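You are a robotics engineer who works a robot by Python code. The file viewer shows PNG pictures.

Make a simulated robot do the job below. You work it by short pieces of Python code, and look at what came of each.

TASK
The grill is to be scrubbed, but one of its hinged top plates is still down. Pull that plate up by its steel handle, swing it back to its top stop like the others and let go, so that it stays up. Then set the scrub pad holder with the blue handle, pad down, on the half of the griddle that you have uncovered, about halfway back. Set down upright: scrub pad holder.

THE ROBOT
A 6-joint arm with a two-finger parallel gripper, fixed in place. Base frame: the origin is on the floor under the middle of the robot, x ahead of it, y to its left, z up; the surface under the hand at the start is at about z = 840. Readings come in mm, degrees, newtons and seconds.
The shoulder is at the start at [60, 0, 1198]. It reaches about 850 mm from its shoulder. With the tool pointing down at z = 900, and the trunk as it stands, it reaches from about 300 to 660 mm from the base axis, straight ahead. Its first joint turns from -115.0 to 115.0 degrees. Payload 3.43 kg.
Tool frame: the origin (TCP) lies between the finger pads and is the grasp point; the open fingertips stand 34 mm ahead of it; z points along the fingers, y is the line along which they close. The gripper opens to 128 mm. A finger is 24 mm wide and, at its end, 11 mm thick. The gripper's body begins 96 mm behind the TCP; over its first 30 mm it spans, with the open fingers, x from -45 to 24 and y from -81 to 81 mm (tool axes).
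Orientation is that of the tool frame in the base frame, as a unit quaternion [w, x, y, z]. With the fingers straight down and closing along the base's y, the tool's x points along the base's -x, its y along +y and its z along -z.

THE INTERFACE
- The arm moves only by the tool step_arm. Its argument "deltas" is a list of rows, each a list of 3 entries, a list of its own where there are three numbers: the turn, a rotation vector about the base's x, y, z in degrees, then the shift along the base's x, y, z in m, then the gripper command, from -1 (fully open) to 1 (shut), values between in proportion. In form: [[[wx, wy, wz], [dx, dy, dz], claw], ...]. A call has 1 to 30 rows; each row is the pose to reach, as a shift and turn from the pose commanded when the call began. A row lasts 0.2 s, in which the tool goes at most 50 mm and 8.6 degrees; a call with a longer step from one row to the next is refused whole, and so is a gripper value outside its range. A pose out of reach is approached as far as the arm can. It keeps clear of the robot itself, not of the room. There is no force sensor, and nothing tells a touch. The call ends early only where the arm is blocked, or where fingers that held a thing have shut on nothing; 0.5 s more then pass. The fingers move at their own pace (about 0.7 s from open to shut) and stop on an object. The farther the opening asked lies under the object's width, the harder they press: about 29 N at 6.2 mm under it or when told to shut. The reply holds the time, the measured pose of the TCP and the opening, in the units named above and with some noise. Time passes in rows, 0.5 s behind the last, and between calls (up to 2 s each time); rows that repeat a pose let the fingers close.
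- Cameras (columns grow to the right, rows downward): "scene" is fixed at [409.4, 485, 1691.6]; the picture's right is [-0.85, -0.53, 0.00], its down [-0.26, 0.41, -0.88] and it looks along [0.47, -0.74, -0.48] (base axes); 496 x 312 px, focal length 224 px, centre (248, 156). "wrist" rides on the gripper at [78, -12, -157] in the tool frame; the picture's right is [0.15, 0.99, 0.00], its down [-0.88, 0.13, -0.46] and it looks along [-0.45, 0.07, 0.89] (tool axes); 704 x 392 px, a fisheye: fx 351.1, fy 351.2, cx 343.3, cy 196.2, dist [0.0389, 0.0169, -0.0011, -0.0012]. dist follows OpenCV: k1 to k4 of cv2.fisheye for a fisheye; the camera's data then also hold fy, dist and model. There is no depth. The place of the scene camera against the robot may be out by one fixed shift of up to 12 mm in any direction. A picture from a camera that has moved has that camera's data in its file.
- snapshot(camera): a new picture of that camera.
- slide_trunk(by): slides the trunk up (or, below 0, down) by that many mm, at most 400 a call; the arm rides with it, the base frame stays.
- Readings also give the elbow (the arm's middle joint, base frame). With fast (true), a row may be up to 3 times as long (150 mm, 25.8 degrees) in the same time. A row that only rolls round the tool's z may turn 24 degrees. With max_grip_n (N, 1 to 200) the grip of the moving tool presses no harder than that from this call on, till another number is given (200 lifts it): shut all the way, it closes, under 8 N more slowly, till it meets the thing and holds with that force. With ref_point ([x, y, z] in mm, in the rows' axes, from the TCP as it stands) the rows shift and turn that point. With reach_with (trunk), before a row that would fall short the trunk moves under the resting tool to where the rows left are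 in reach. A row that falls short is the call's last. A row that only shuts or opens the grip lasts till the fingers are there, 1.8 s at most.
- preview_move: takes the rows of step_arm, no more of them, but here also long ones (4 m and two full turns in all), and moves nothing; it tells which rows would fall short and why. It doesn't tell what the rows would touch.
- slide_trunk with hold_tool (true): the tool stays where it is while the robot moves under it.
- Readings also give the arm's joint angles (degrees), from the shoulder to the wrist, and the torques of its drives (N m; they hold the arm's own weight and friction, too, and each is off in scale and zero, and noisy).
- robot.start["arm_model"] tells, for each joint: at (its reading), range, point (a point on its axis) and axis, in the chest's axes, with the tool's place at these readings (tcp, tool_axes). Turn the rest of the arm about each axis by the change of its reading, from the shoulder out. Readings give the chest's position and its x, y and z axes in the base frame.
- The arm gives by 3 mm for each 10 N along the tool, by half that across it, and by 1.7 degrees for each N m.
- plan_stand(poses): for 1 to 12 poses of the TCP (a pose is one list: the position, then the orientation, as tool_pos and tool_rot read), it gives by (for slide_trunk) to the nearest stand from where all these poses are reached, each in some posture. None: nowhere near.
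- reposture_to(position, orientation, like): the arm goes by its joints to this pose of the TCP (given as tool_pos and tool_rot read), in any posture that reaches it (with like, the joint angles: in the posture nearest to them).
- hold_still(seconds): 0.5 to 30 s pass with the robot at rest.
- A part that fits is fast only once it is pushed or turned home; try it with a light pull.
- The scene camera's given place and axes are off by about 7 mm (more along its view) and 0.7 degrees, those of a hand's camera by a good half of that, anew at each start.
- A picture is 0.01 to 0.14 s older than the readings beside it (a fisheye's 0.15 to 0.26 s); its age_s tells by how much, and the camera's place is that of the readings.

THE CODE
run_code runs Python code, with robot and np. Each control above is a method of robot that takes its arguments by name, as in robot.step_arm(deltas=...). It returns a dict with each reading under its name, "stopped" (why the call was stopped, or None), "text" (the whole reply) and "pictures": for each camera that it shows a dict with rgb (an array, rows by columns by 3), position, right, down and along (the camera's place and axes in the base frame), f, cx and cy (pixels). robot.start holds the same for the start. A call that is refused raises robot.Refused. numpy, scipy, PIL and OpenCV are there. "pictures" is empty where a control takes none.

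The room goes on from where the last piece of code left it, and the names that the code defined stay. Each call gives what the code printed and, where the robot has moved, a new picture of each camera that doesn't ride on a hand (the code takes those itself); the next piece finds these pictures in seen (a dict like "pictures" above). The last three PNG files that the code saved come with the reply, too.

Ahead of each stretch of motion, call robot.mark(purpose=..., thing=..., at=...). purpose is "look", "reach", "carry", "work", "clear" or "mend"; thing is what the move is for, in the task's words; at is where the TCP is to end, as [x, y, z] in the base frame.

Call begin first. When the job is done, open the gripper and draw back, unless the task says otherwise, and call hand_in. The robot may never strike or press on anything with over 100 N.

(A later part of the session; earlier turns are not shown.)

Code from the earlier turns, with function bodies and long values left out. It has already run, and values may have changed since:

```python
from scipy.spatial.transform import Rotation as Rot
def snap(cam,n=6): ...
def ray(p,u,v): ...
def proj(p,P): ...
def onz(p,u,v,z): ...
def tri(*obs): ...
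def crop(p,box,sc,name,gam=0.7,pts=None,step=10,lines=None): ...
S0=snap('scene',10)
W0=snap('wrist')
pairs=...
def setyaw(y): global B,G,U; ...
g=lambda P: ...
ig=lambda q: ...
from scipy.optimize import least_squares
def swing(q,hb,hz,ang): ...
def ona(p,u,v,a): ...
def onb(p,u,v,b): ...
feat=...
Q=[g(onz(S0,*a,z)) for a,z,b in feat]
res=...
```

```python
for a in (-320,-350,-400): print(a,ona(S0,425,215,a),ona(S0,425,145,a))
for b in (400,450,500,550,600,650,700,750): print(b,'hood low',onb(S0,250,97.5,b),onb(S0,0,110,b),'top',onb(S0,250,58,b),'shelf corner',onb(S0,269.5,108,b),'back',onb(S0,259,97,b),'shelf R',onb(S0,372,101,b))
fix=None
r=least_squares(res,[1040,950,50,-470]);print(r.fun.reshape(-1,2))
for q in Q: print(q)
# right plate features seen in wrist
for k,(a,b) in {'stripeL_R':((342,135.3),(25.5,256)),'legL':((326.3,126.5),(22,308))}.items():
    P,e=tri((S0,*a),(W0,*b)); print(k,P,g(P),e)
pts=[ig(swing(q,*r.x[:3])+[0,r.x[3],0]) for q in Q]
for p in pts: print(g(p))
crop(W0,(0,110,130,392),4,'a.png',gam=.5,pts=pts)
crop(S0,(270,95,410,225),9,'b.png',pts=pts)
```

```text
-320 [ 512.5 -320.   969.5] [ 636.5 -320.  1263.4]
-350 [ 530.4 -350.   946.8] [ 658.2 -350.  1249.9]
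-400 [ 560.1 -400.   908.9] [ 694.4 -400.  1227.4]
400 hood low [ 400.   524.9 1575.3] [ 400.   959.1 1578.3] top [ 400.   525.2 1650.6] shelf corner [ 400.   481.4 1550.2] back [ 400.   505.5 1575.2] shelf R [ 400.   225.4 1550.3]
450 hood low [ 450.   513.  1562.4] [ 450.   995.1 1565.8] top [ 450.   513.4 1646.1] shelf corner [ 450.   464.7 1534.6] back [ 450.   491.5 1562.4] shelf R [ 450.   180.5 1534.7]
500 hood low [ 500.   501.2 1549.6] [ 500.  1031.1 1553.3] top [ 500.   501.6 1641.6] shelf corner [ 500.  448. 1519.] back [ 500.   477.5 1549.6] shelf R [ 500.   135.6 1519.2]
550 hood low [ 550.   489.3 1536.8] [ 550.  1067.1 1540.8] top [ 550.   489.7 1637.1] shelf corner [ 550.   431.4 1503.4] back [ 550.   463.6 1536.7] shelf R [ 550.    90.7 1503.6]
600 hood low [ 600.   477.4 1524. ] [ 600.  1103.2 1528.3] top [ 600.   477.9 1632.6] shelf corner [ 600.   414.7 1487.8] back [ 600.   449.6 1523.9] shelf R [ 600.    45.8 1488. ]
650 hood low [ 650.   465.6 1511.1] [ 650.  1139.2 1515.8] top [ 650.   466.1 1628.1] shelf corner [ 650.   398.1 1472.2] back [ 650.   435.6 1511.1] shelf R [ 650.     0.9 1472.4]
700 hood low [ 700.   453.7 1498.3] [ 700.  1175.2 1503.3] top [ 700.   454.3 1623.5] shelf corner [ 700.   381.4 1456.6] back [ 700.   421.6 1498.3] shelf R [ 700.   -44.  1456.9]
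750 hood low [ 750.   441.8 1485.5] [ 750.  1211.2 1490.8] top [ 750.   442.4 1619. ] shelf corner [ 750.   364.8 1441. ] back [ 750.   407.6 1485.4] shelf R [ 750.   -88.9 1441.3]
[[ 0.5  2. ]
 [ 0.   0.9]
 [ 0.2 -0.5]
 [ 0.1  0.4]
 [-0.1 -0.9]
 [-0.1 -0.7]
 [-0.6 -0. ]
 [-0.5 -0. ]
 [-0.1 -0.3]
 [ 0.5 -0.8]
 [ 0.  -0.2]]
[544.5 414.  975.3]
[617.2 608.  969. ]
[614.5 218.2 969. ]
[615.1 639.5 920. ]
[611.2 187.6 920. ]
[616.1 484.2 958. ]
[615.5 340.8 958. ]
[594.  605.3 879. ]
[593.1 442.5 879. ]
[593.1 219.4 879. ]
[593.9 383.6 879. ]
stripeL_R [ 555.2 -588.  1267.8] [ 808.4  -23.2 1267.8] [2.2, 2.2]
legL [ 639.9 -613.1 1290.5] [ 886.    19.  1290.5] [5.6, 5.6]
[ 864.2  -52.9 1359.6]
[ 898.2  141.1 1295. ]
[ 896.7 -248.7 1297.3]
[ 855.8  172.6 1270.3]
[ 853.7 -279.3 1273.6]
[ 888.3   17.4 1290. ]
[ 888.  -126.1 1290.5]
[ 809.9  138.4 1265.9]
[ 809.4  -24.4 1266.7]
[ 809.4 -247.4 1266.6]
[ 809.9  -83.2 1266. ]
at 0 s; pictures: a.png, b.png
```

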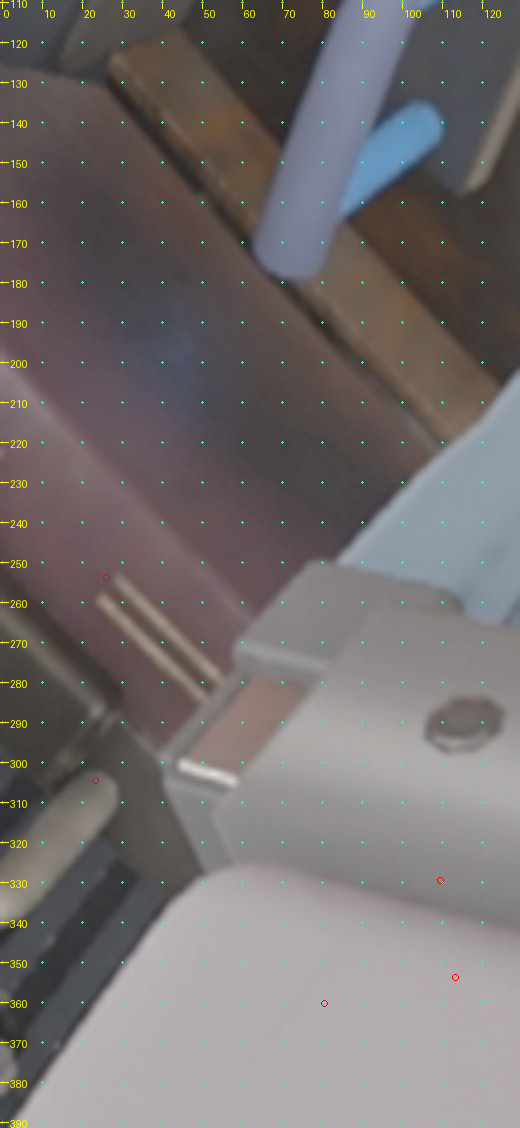

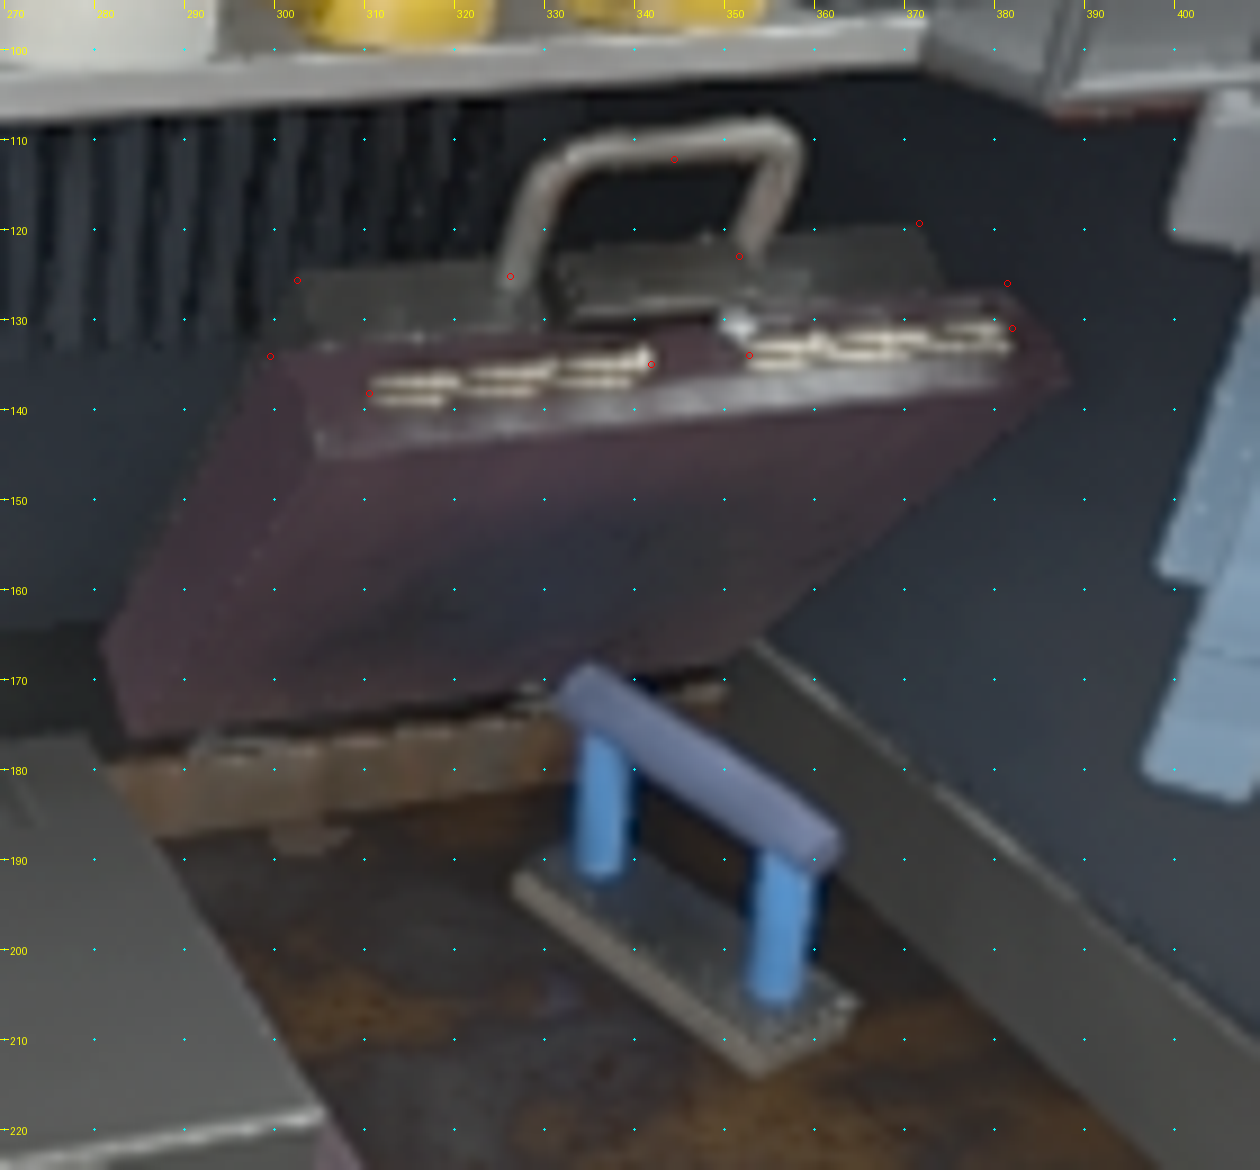

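```python
AM=robot.start['arm_model']
def fk(q,cz=1198.):
    R=np.eye(3);t=np.zeros(3);pts=[];axs=[]
    for i in range(7):
        ax=np.array(AM['axis'][i]);p=np.array(AM['point'][i])
        pts.append(R@p+t+[0,0,cz]);axs.append(R@ax)
        if np.linalg.norm(ax)<.5: continue
        Ri=Rot.from_rotvec(ax/np.linalg.norm(ax)*np.radians(q[i]-AM['at'][i])).as_matrix()
        t=t+R@(p-Ri@p);R=R@Ri
    return R@np.array(AM['tcp'])+t+[0,0,cz],R@np.array(AM['tool_axes']).T,np.array(pts),np.array(axs)
def ik(P,Rm,cz,q0):
    idx=[0,1,3,4,5,6]
    def f(x):
        q=np.zeros(7);q[idx]=x;p,R,_,_=fk(q,cz)
        return np.r_[p-P,5*np.degrees(Rot.from_matrix(R@Rm.T).as_rotvec()),0.003*(x-np.array(q0)[idx])]
    r=least_squares(f,np.array(q0,float)[idx]);q=np.zeros(7);q[idx]=r.x
    return q,round(float(np.linalg.norm(r.fun[:6])),1)
q2R=lambda q:Rot.from_quat([q[1],q[2],q[3],q[0]]).as_matrix()
def R2q(R):
    x,y,z,w=Rot.from_matrix(R).as_quat();return [float(w),float(x),float(y),float(z)]
def radial(P,pitch):
    az=np.arctan2(P[1],P[0]-60);p=np.radians(pitch)
    return np.array([np.cos(az)*np.cos(p),np.sin(az)*np.cos(p),-np.sin(p)])
def frame(z,xhint):
    y=np.cross(z,xhint);y/=np.linalg.norm(y);return np.stack([np.cross(y,z),y,z],1)
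last=robot.start
def rows(poses,claws,P0=None,R0=None):
    P0=np.array(last['tool_pos']) if P0 is None else P0; R0=q2R(last['tool_rot']) if R0 is None else R0
    if np.isscalar(claws): claws=[claws]*len(poses)
    return [[np.degrees(Rot.from_matrix(R@R0.T).as_rotvec()).tolist(),((P-P0)/1000).tolist(),float(c)] for (P,R),c in zip(poses,claws)]
def steps(rw):
    a=[Rot.identity()]+[Rot.from_rotvec(np.radians(r[0])) for r in rw];p=np.array([[0,0,0]]+[r[1] for r in rw])*1000
    return round(max(np.degrees((a[i+1]*a[i].inv()).magnitude()) for i in range(len(rw))),1),np.linalg.norm(np.diff(p,axis=0),axis=1).max().round(1)
claw=lambda gap:1-2*gap/128
print(ona(S0,293,177,76),ona(S0,328,171.5,-186))
bar=ig([542,382,975]);z=radial(bar,25);Rg=frame(z,U)
for cz in (1198,1308):
  for back in (120,15):
    print(cz,back,ik(bar-back*z,Rg,cz,[10,70,0,100,0,-50,90]))
for ang,pitch in [(10,22),(20,19),(30,16),(40,12),(45,10),(50,6),(53,2),(55,-2),(57,-3)]:
    P=ig(swing([542,382,975],1056,875,ang));z=radial(P,pitch);print(ang,g(P),ik(P-18*z,frame(z,U),1308,[10,70,0,60,0,-30,90]))
```

```text
[1067.5   76.   870.8] [1083.  -186.   866.4]
1198 120 (array([ 10.8,  33.2,   0. , 139. ,  -0. , -57.2, 106. ]), 0.0)
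1198 15 (array([ 10.8,  48.4,   0. , 115.5,  -0. , -48.9, 106. ]), 0.0)
1308 120 (array([ 10.8,  57.8,   0. , 129.2,  -0. , -72. , 106. ]), 0.0)
1308 15 (array([ 10.8,  68.7,   0. , 103.9,  -0. , -57.6, 106. ]), 0.0)
10 [ 567.2  382.  1062.7] (array([ 12.1,  55.5,   0. , 109.8,  -0. , -53.2, 103.6]), 0.0)
20 [ 607.2  382.  1144.8] (array([ 14. ,  46.2,   0. , 107.4,  -0. , -44.6, 101.1]), 0.0)
30 [ 660.9  382.  1218.6] (array([ 16.2,  42.5,   0. ,  97.8,  -0. , -34.3,  98.6]), 0.0)
40 [ 726.5  382.  1282. ] (array([ 18.6,  45.6,   0. ,  81.1,  -0. , -24.7,  95.9]), 0.0)
45 [ 763.3  382.  1309.2] (array([ 19.8,  50. ,   0. ,  69. ,  -0. , -19. ,  94.7]), 0.0)
50 [ 802.2  382.  1333. ] (array([ 20.9,  57.6,   0. ,  53.6,  -0. , -15.1,  92.7]), 0.0)
53 [ 826.5  382.  1345.7] (array([ 21.6,  65.1,   0. ,  40.2,  -0. , -13.3,  90.9]), 0.0)
55 [ 843.1  382.  1353.4] (array([22. , 75.1,  0. , 22.8, -0. , -9.9, 89.2]), 0.0)
57 [ 859.9  382.  1360.5] (array([22.4, 79.7,  0. , 13.3,  0. , -6.1, 88.8]), 13.8)
at 0 s; pictures: none, as the robot has not moved
```

```python
def ease(n,ramp=.25):
    t=(np.arange(n)+.5)/n; v=np.minimum(1,np.minimum(t,1-t)/ramp+.15); return np.cumsum(v)/v.sum()
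def jpath(q1,n,cz=None):
    cz=last['chest position'][2] if cz is None else cz
    P0=np.array(last['tool_pos']);R0=q2R(last['tool_rot']);q0=np.array(last['joint angles'])
    return [fk(q0+(q1-q0)*s,cz)[:2] for s in ease(n)]
P1=ig([445,270,1225]);q1,e=ik(P1,frame(radial(P1,38),U),1198,[15,0,0,120,0,10,90]);q1[6]=88;print(q1,e)
ps=jpath(q1,22)
for P,R in ps[::2]: print(g(P),g(P-251*R[:,2]))
rw=rows(ps,np.linspace(-1,claw(70),len(ps)));print(steps(rw))
print(robot.preview_move(deltas=rw)['text'])
```

```text
[ 15.5 -10.    0.  129.2  -0.    8.8  88. ] 0.0
[ 362.2  109.5 1397.2] [ 358.8  108.7 1648.2]
[ 377.1  118.8 1384.3] [ 361.1  115.2 1634.8]
[ 400.1  135.6 1362.7] [ 363.   125.9 1610.8]
[ 422.3  155.5 1338.9] [ 361.9  137.5 1581.9]
[ 439.7  175.8 1316.4] [ 357.2  148.1 1551.8]
[ 452.2  196.  1295.3] [ 349.   157.3 1520.8]
[ 459.6  215.5 1276. ] [ 337.4  164.8 1489.3]
[ 461.8  233.6 1258.6] [ 322.6  170.2 1457.6]
[ 458.9  250.  1243.4] [ 304.8  173.2 1426. ]
[ 452.2  262.4 1231.9] [ 286.9  173.7 1398.8]
[ 446.5  268.7 1226.2] [ 275.6  173.  1383.1]
(np.float64(6.7), np.float64(19.5))
every row is in reach
at 0 s; pictures: scene
```

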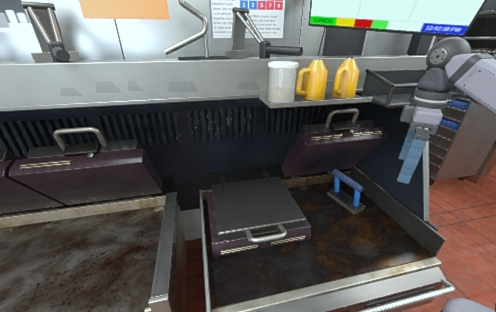

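```python
robot.mark(purpose='reach',thing='steel handle of the top plate',at=bar.round().tolist())
last=robot.step_arm(deltas=rw);print(last['text'])
W1=snap('wrist');S1=snap('scene',8);L1=last
crop(W1,(0,0,704,392),2,'a.png',step=50)
crop(S1,(150,0,496,312),4,'b.png',step=20)
```

```text
t: 4.8
tool_pos: [505.3, -123.5, 1225.2]
tool_rot: [0.353, 0.707, 0.555, 0.262]
finger_gap: 70.1
joint angles: [15.8, -10.0, 0.0, 129.2, 2.7, 8.7, 85.3]
joint torques: [0.44, -6.35, -0.01, -6.62, 0.04, -0.97, 0.04]
elbow: [41.5, 2.9, 1499.4]
joints allow a turn about the tool's z of: [90.0, -260.0]
trunk travel left (down, up): [-878.0, 112.0]
chest position: [-0.1, 0.0, 1197.9]
chest axes: [[1.0, 0.0, 0.0001], [0.0, 1.0, 0.0], [-0.0001, 0.0, 1.0]]
at 5 s; pictures: scene, a.png, b.png
```

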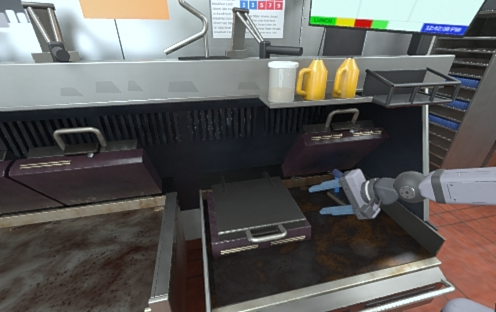

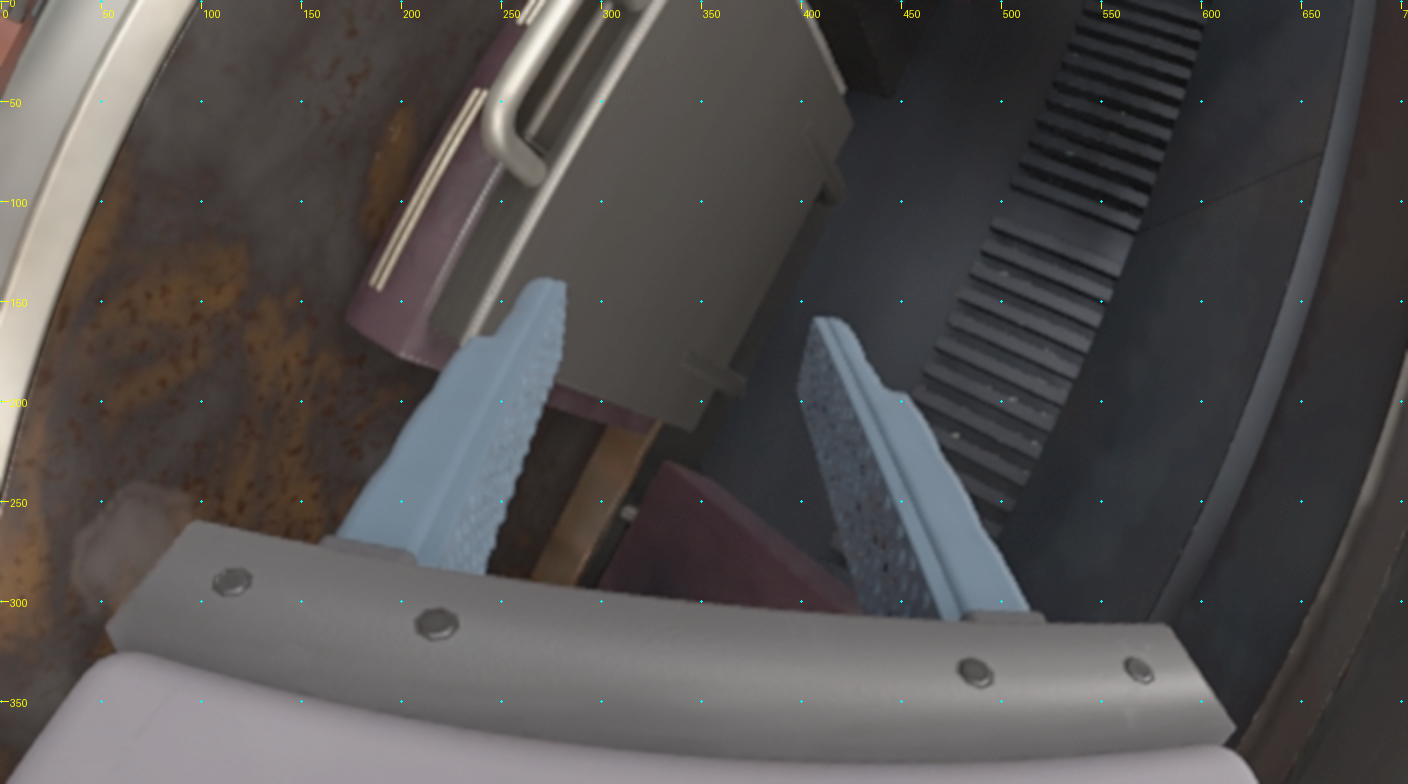

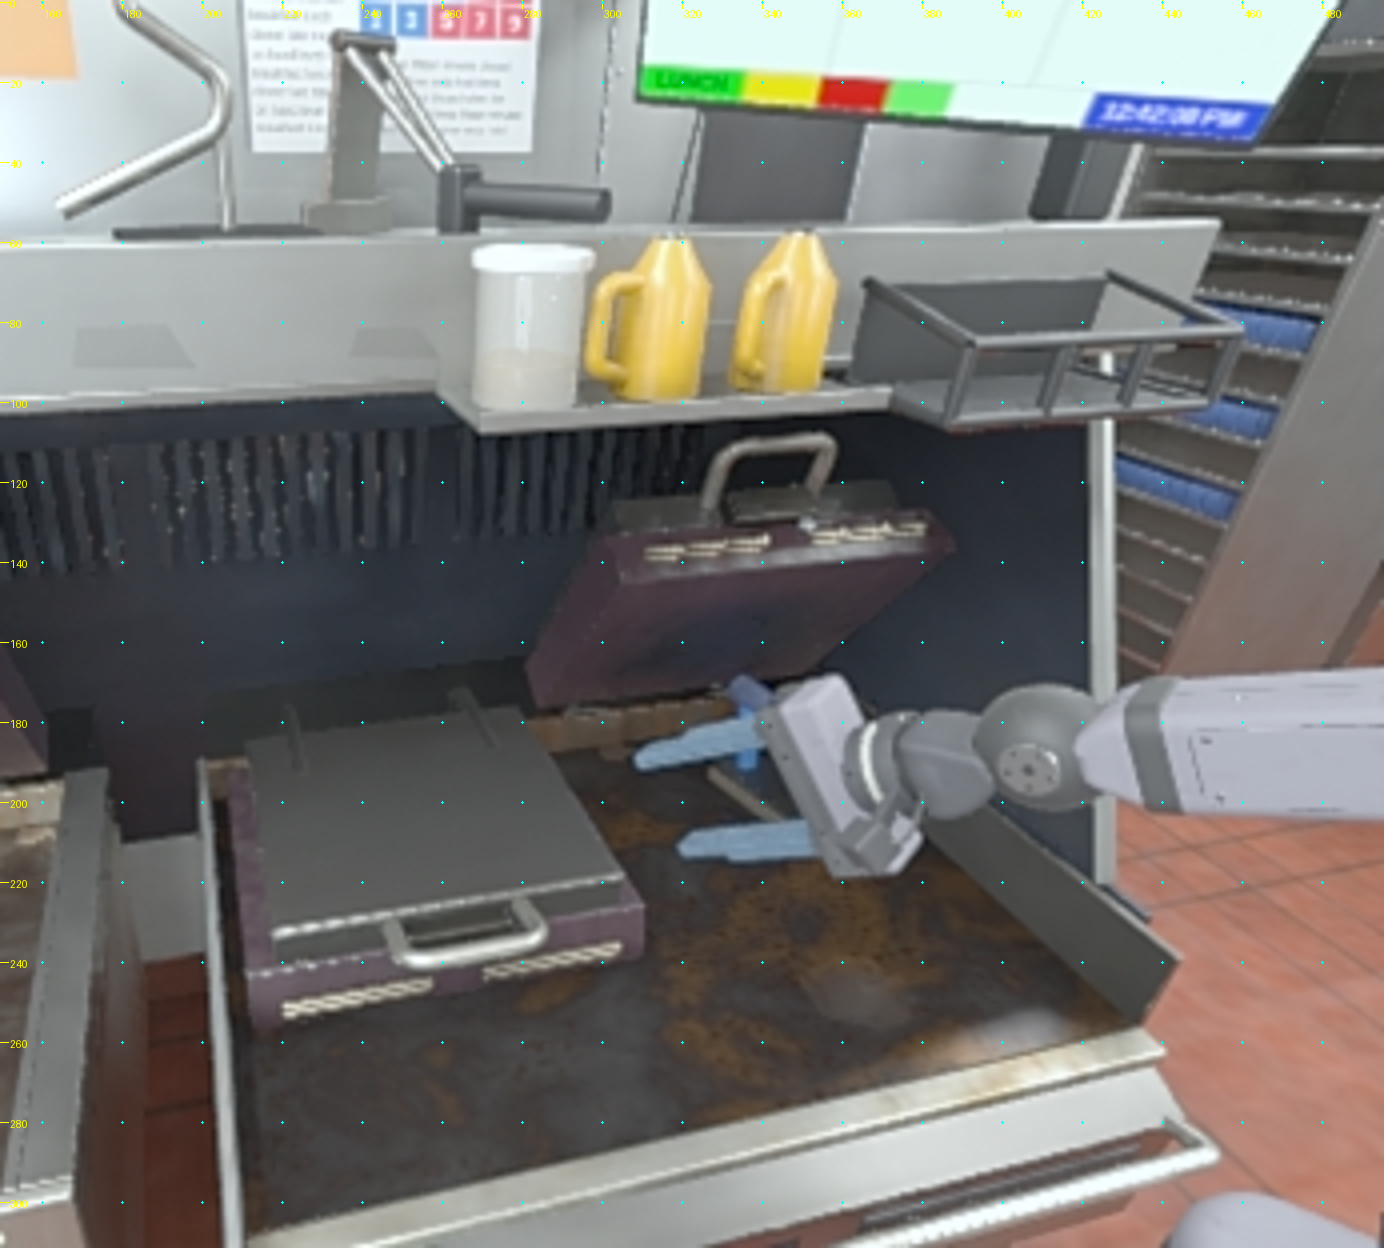

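```python
def bz(*obs):
    A=[];b=[]
    for p,u,v in obs:
        o,d=ray(p,u,v);o=g(o)[[0,2]];d=g(d)[[0,2]];d/=np.linalg.norm(d);n=np.array([-d[1],d[0]]);A.append(n);b.append(n@o)
    return np.linalg.lstsq(np.array(A),np.array(b),rcond=None)[0]
print(g(W1['position']))
for uv in [(676,0),(570,310),(686,0),(588,312),(703,177),(620,368),(634,372),(703,240)]:
    print(uv,bz((W1,*uv),(S0,250,97.5)),bz((W1,*uv),(S0,250,107.5)))
crop(W1,(160,0,340,200),6,'a.png')
crop(W1,(260,10,460,310),4,'b.png',gam=.5)
crop(W1,(520,0,704,392),3,'c.png',gam=.5,step=20)
```

```text
[ 291.8  271.  1310.6]
(676, 0) [ 892.8 1448.8] [ 810.1 1429.8]
(570, 310) [ 925.  1440.6] [ 835.3 1422.2]
(686, 0) [ 852.4 1459.2] [ 778.1 1439.5]
(588, 312) [ 866.8 1455.5] [ 789.5 1436. ]
(703, 177) [ 722.9 1492.4] [ 673.  1471.4]
(620, 368) [ 732.1 1490.1] [ 680.6 1469.1]
(634, 372) [ 706.1 1496.7] [ 659.  1475.6]
(703, 240) [ 690.2 1500.8] [ 645.8 1479.6]
at 5 s; pictures: a.png, b.png, c.png
```

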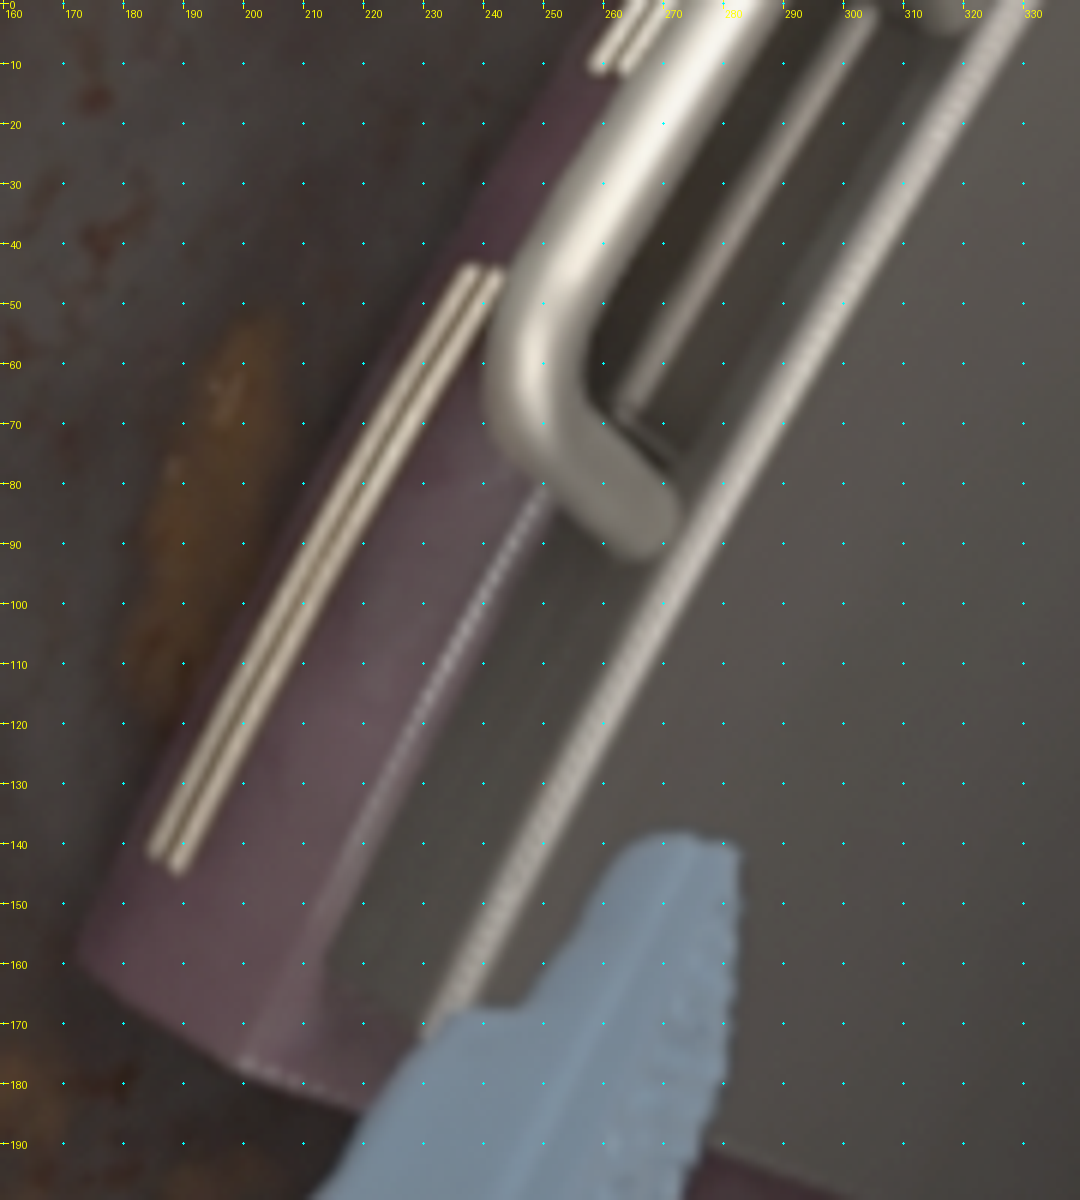

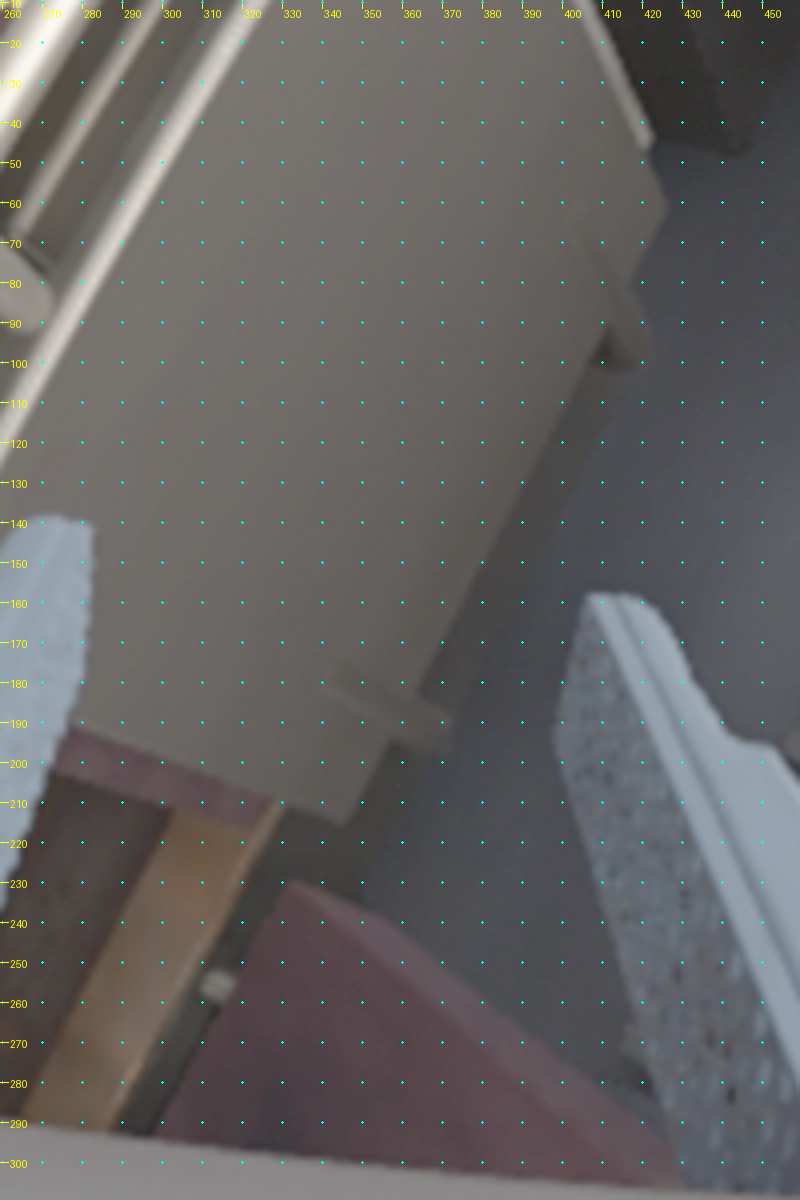

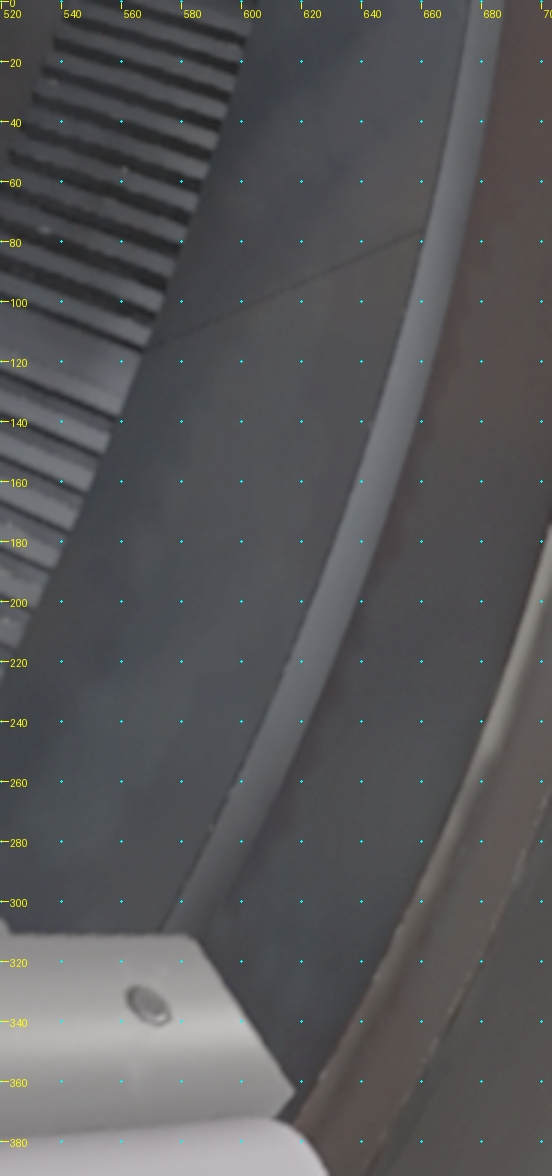

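```python
print(bz((W1,266.5,20),(W0,361,253)),bz((W1,266.5,20),(S0,268,237.3)))
obs={k:[('S',*a),('W0',*b)] for k,(a,b) in pairs.items() if k not in('barmid','gripF','postN','postF','padNR')}
for k,uv in {'stripeR_R':(186.5,144),'stripeL_R':(260.5,11.5),'legR':(265.5,85.5),'plateFRtop':(200,176.5),'plateFRbot':(172,159.5)}.items(): obs[k].append(('W1',*uv))
obs['stripeR_L']=[('S',270.3,242.7),('W1',240.7,43.7)]
obs['lidBR']=[('S',279,175.7),('W1',345.5,215.3)];obs['lidBL']=[('S',210.7,185),('W1',426.3,61)]
obs['R_bbl']=[('S',284,176.3),('W1',332,229.5)];obs['R_btl']=[('S',280.5,166.5),('W1',356,239)]
obs['R_stripeL_R']=[('S',342,135.3),('W0',25.5,256)]
C={'S':S0,'W0':W0,'W1':W1}
for k,o in obs.items():
    P,e=tri(*[(C[c],u,v) for c,u,v in o]);print(k,g(P),e)
print('glint',g(tri((S0,293,177),(W1,314,255.5))[0]))
def tips(L):
    R=q2R(L['tool_rot']);P=np.array(L['tool_pos']);h=L['finger_gap']/2
    return [P+R@np.array([x,s*(h+t),34]) for s in(-1,1) for x in(-12,12) for t in(0,11)]
crop(S1,(300,165,380,225),14,'a.png',pts=tips(L1))
crop(S0,(385,130,435,195),14,'b.png',pts=tips(robot.start))
crop(W1,(230,120,470,230),6,'c.png',pts=tips(L1))
```

```text
[539. 976.] [ 501.1 1027.3]
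lidFR [616.7 218.5 969.2] [1.9, 1.9]
plateFRtop [613.2 190.9 917. ] [4.6, 3.6, 6.6]
plateFRbot [599.  191.3 850.9] [3.2, 2.4, 4.3]
stripeR_R [593.5 222.9 878. ] [3.5, 2.9, 5.7]
stripeL_L [593.8 605.4 880.1] [0.6, 0.6]
stripeL_R [593.  444.5 879.4] [1.9, 5.0, 6.5]
legR [613.3 343.6 956. ] [4.0, 3.5, 7.0]
legL [614.1 484.3 959.1] [0.8, 0.8]
padNL [ 709.2 -126.   836.7] [2.0, 2.0]
padFL [903.  -76.4 834.6] [0.9, 0.9]
gripN [ 744.2 -158.   973.8] [0.6, 0.6]
spot [535.7 449.6 837.4] [1.4, 1.4]
backcorner [1035.1 -317.5  882.7] [1.0, 1.0]
stripeR_L [580.6 388.7 895.6] [0.1, 0.1]
lidBR [947.2 224.2 977.9] [2.9, 2.9]
lidBL [948.9 609.3 979.2] [1.7, 1.7]
R_bbl [976.9 180.1 948.4] [2.4, 2.4]
R_btl [1036.8  182.   982.6] [0.9, 0.9]
R_stripeL_R [ 808.4  -23.2 1267.8] [2.2, 2.2]
glint [1014.   101.5  912.5]
at 5 s; pictures: a.png, b.png, c.png
```

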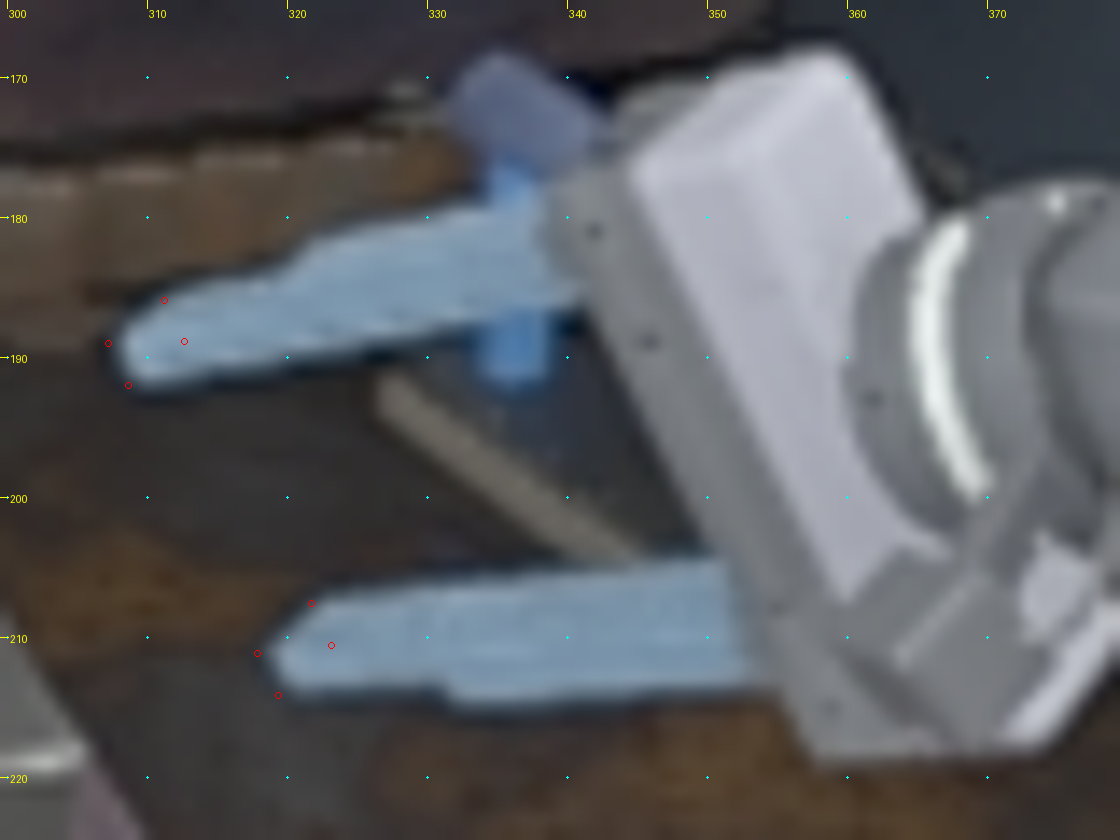

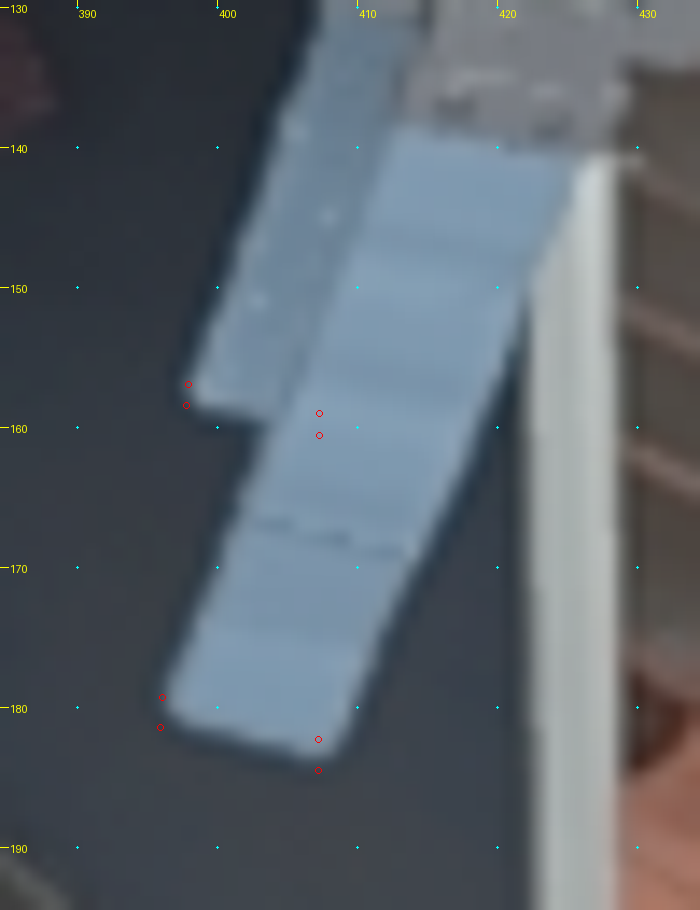

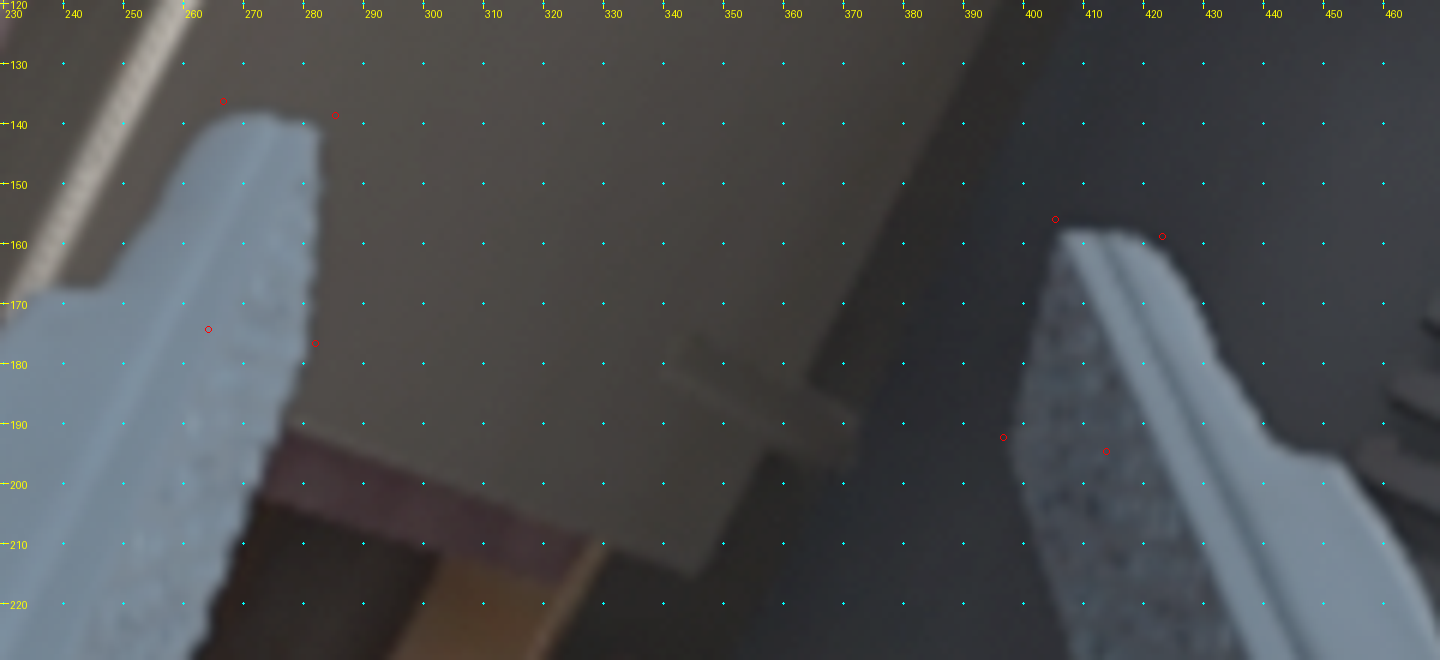

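```python
bar=ig([540,384,976]);z=radial(bar,22);Rg=frame(z,U)
q2,e=ik(bar-80*z,Rg,1198,[10,40,0,130,0,-50,100]);print(q2,e)
ps=jpath(q2,12);ps[-1]=(bar-80*z,Rg)
for P,R in ps: print(g(P),g(P+34*R[:,2]-46*R[:,1]),g(P+34*R[:,2]+46*R[:,1]))
rw=rows(ps,np.linspace(claw(70),claw(52),len(ps)));print(steps(rw))
t=robot.preview_move(deltas=rw)['text'];print(t)
clear=min(np.hypot(*(g(P+34*R[:,2]+s*R[:,1])[[0,2]]-[540,976])) for P,R in ps for s in(-46,-26,26,46));print(clear)
if t.startswith('every row') and clear>35:
    last=robot.step_arm(deltas=rw);print(last['text'])
    if not last['stopped']:
        last=robot.slide_trunk(by=last['trunk travel left (down, up)'][1]-0.5,hold_tool=True);print(last['text'])
    W2=snap('wrist');S2=snap('scene',8);L2=last
    crop(W2,(0,0,704,392),2,'a.png',step=50)
    crop(S2,(190,160,400,312),6,'b.png',step=20)
```

```text
[ 10.5  41.8   0.  131.   -0.  -60.8 104.4] 0.0
[ 450.5  273.6 1218.8] [ 450.2  272.2 1161.7] [ 497.7  301.7 1234.7]
[ 460.2  281.3 1205.6] [ 460.4  281.1 1148.4] [ 507.5  308.7 1222.5]
[ 472.7  292.3 1184.8] [ 473.8  293.9 1127.6] [ 520.1  318.6 1203.2]
[ 482.8  302.6 1162.8] [ 484.6  306.1 1105.7] [ 530.2  327.9 1182.6]
[ 490.2  312.  1140.1] [ 492.8  317.4 1083.2] [ 537.5  336.2 1161.4]
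[ 494.8  320.3 1117. ] [ 498.1  327.6 1060.4] [ 542.   343.4 1139.7]
[ 496.8  327.3 1093.9] [ 500.7  336.7 1037.6] [ 543.8  349.4 1117.9]
[ 496.   333.1 1070.8] [ 500.5  344.6 1015. ] [ 542.8  354.2 1096.1]
[ 492.6  337.6 1048.1] [497.6 351.1 992.8] [ 539.2  357.5 1074.6]
[ 486.8  340.5 1026.4] [492.2 356.2 971.7] [ 533.2  359.4 1054. ]
[ 481.7  341.7 1012.5] [487.4 358.8 958.2] [ 528.   359.9 1040.8]
[ 478.8  342.  1006. ] [484.6 359.9 951.9] [ 525.1  359.9 1034.5]
(np.float64(2.3), np.float64(26.7))
every row is in reach
41.14457670149114
t: 7.8
tool_pos: [581.3, -96.0, 1005.0]
tool_rot: [0.382, 0.699, 0.448, 0.406]
finger_gap: 50.8
joint angles: [10.6, 41.7, 0.0, 130.8, -0.1, -60.4, 104.1]
joint torques: [0.36, -13.41, 0.08, -3.34, -0.17, -1.26, 0.07]
elbow: [280.1, -42.2, 1398.4]
joints allow a turn about the tool's z of: [60.0, -270.0]
trunk travel left (down, up): [-878.0, 112.0]
chest position: [0.1, 0.1, 1197.9]
chest axes: [[1.0, 0.0, 0.0], [0.0, 1.0, -0.0001], [0.0, 0.0001, 1.0]]
t: 10.1
tool_pos: [581.5, -96.2, 1004.9]
tool_rot: [0.382, 0.699, 0.448, 0.406]
finger_gap: 50.8
joint angles: [10.6, 64.4, 0.0, 119.3, 0.0, -71.5, 104.1]
joint torques: [-0.38, -15.39, 0.24, -1.62, -0.06, -1.07, 0.08]
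elbow: [338.9, -54.0, 1404.8]
trunk travel left (down, up): [-990.0, 0.0]
chest position: [-0.8, -0.3, 1308.5]
chest axes: [[1.0, 0.0, 0.0], [0.0, 1.0, 0.0], [0.0, 0.0, 1.0]]
at 10 s; pictures: scene, a.png, b.png
```

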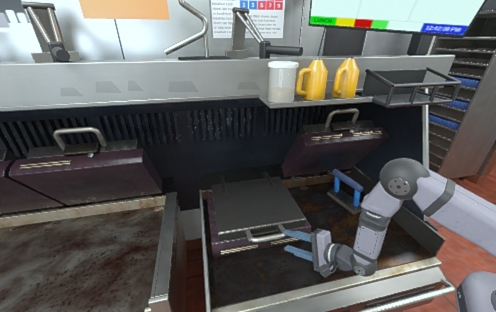

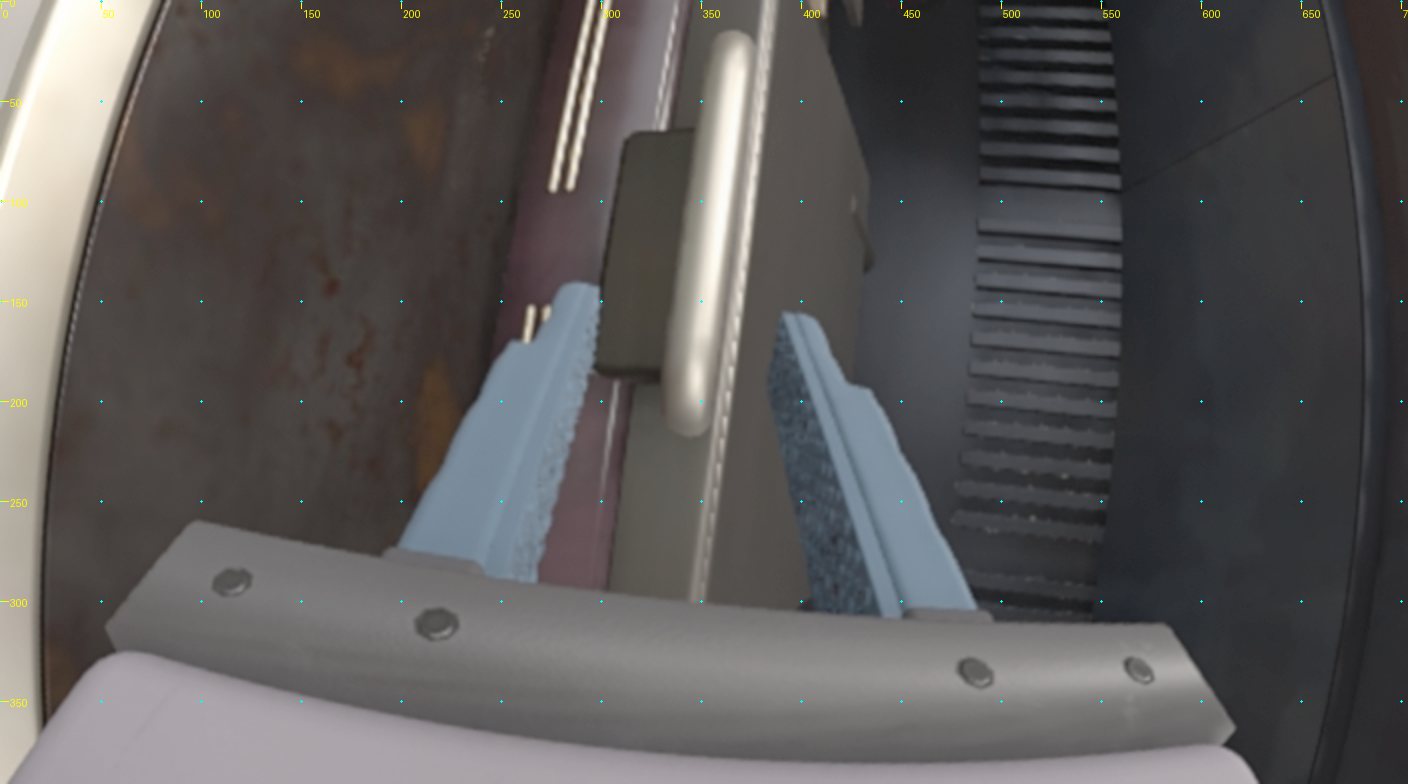

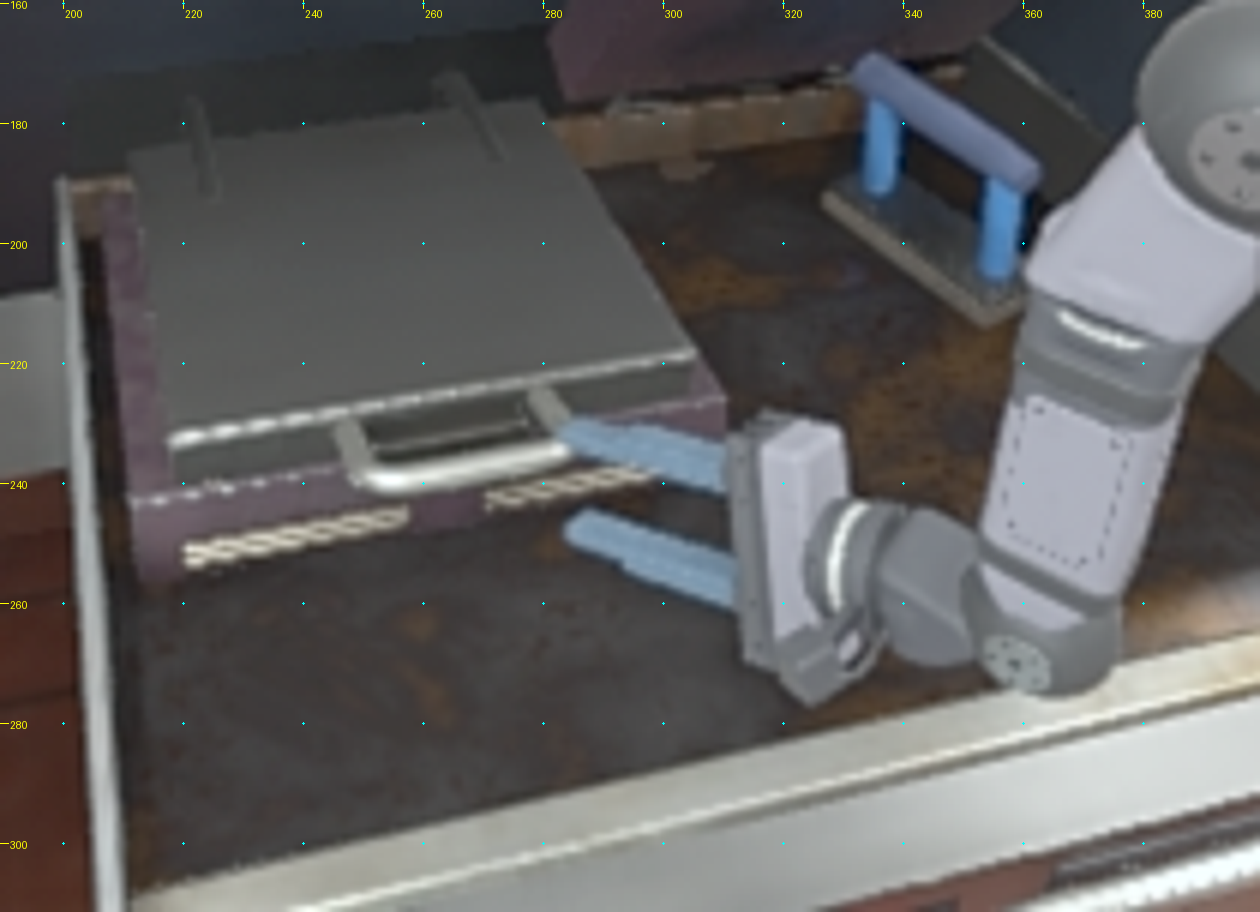

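```python
crop(W2,(240,0,440,230),6,'a.png')
crop(W2,(470,0,704,200),6,'b.png',gam=.5)
crop(W1,(470,0,704,200),6,'c.png',gam=.5)
```

```text
at 10 s; pictures: a.png, b.png, c.png
```

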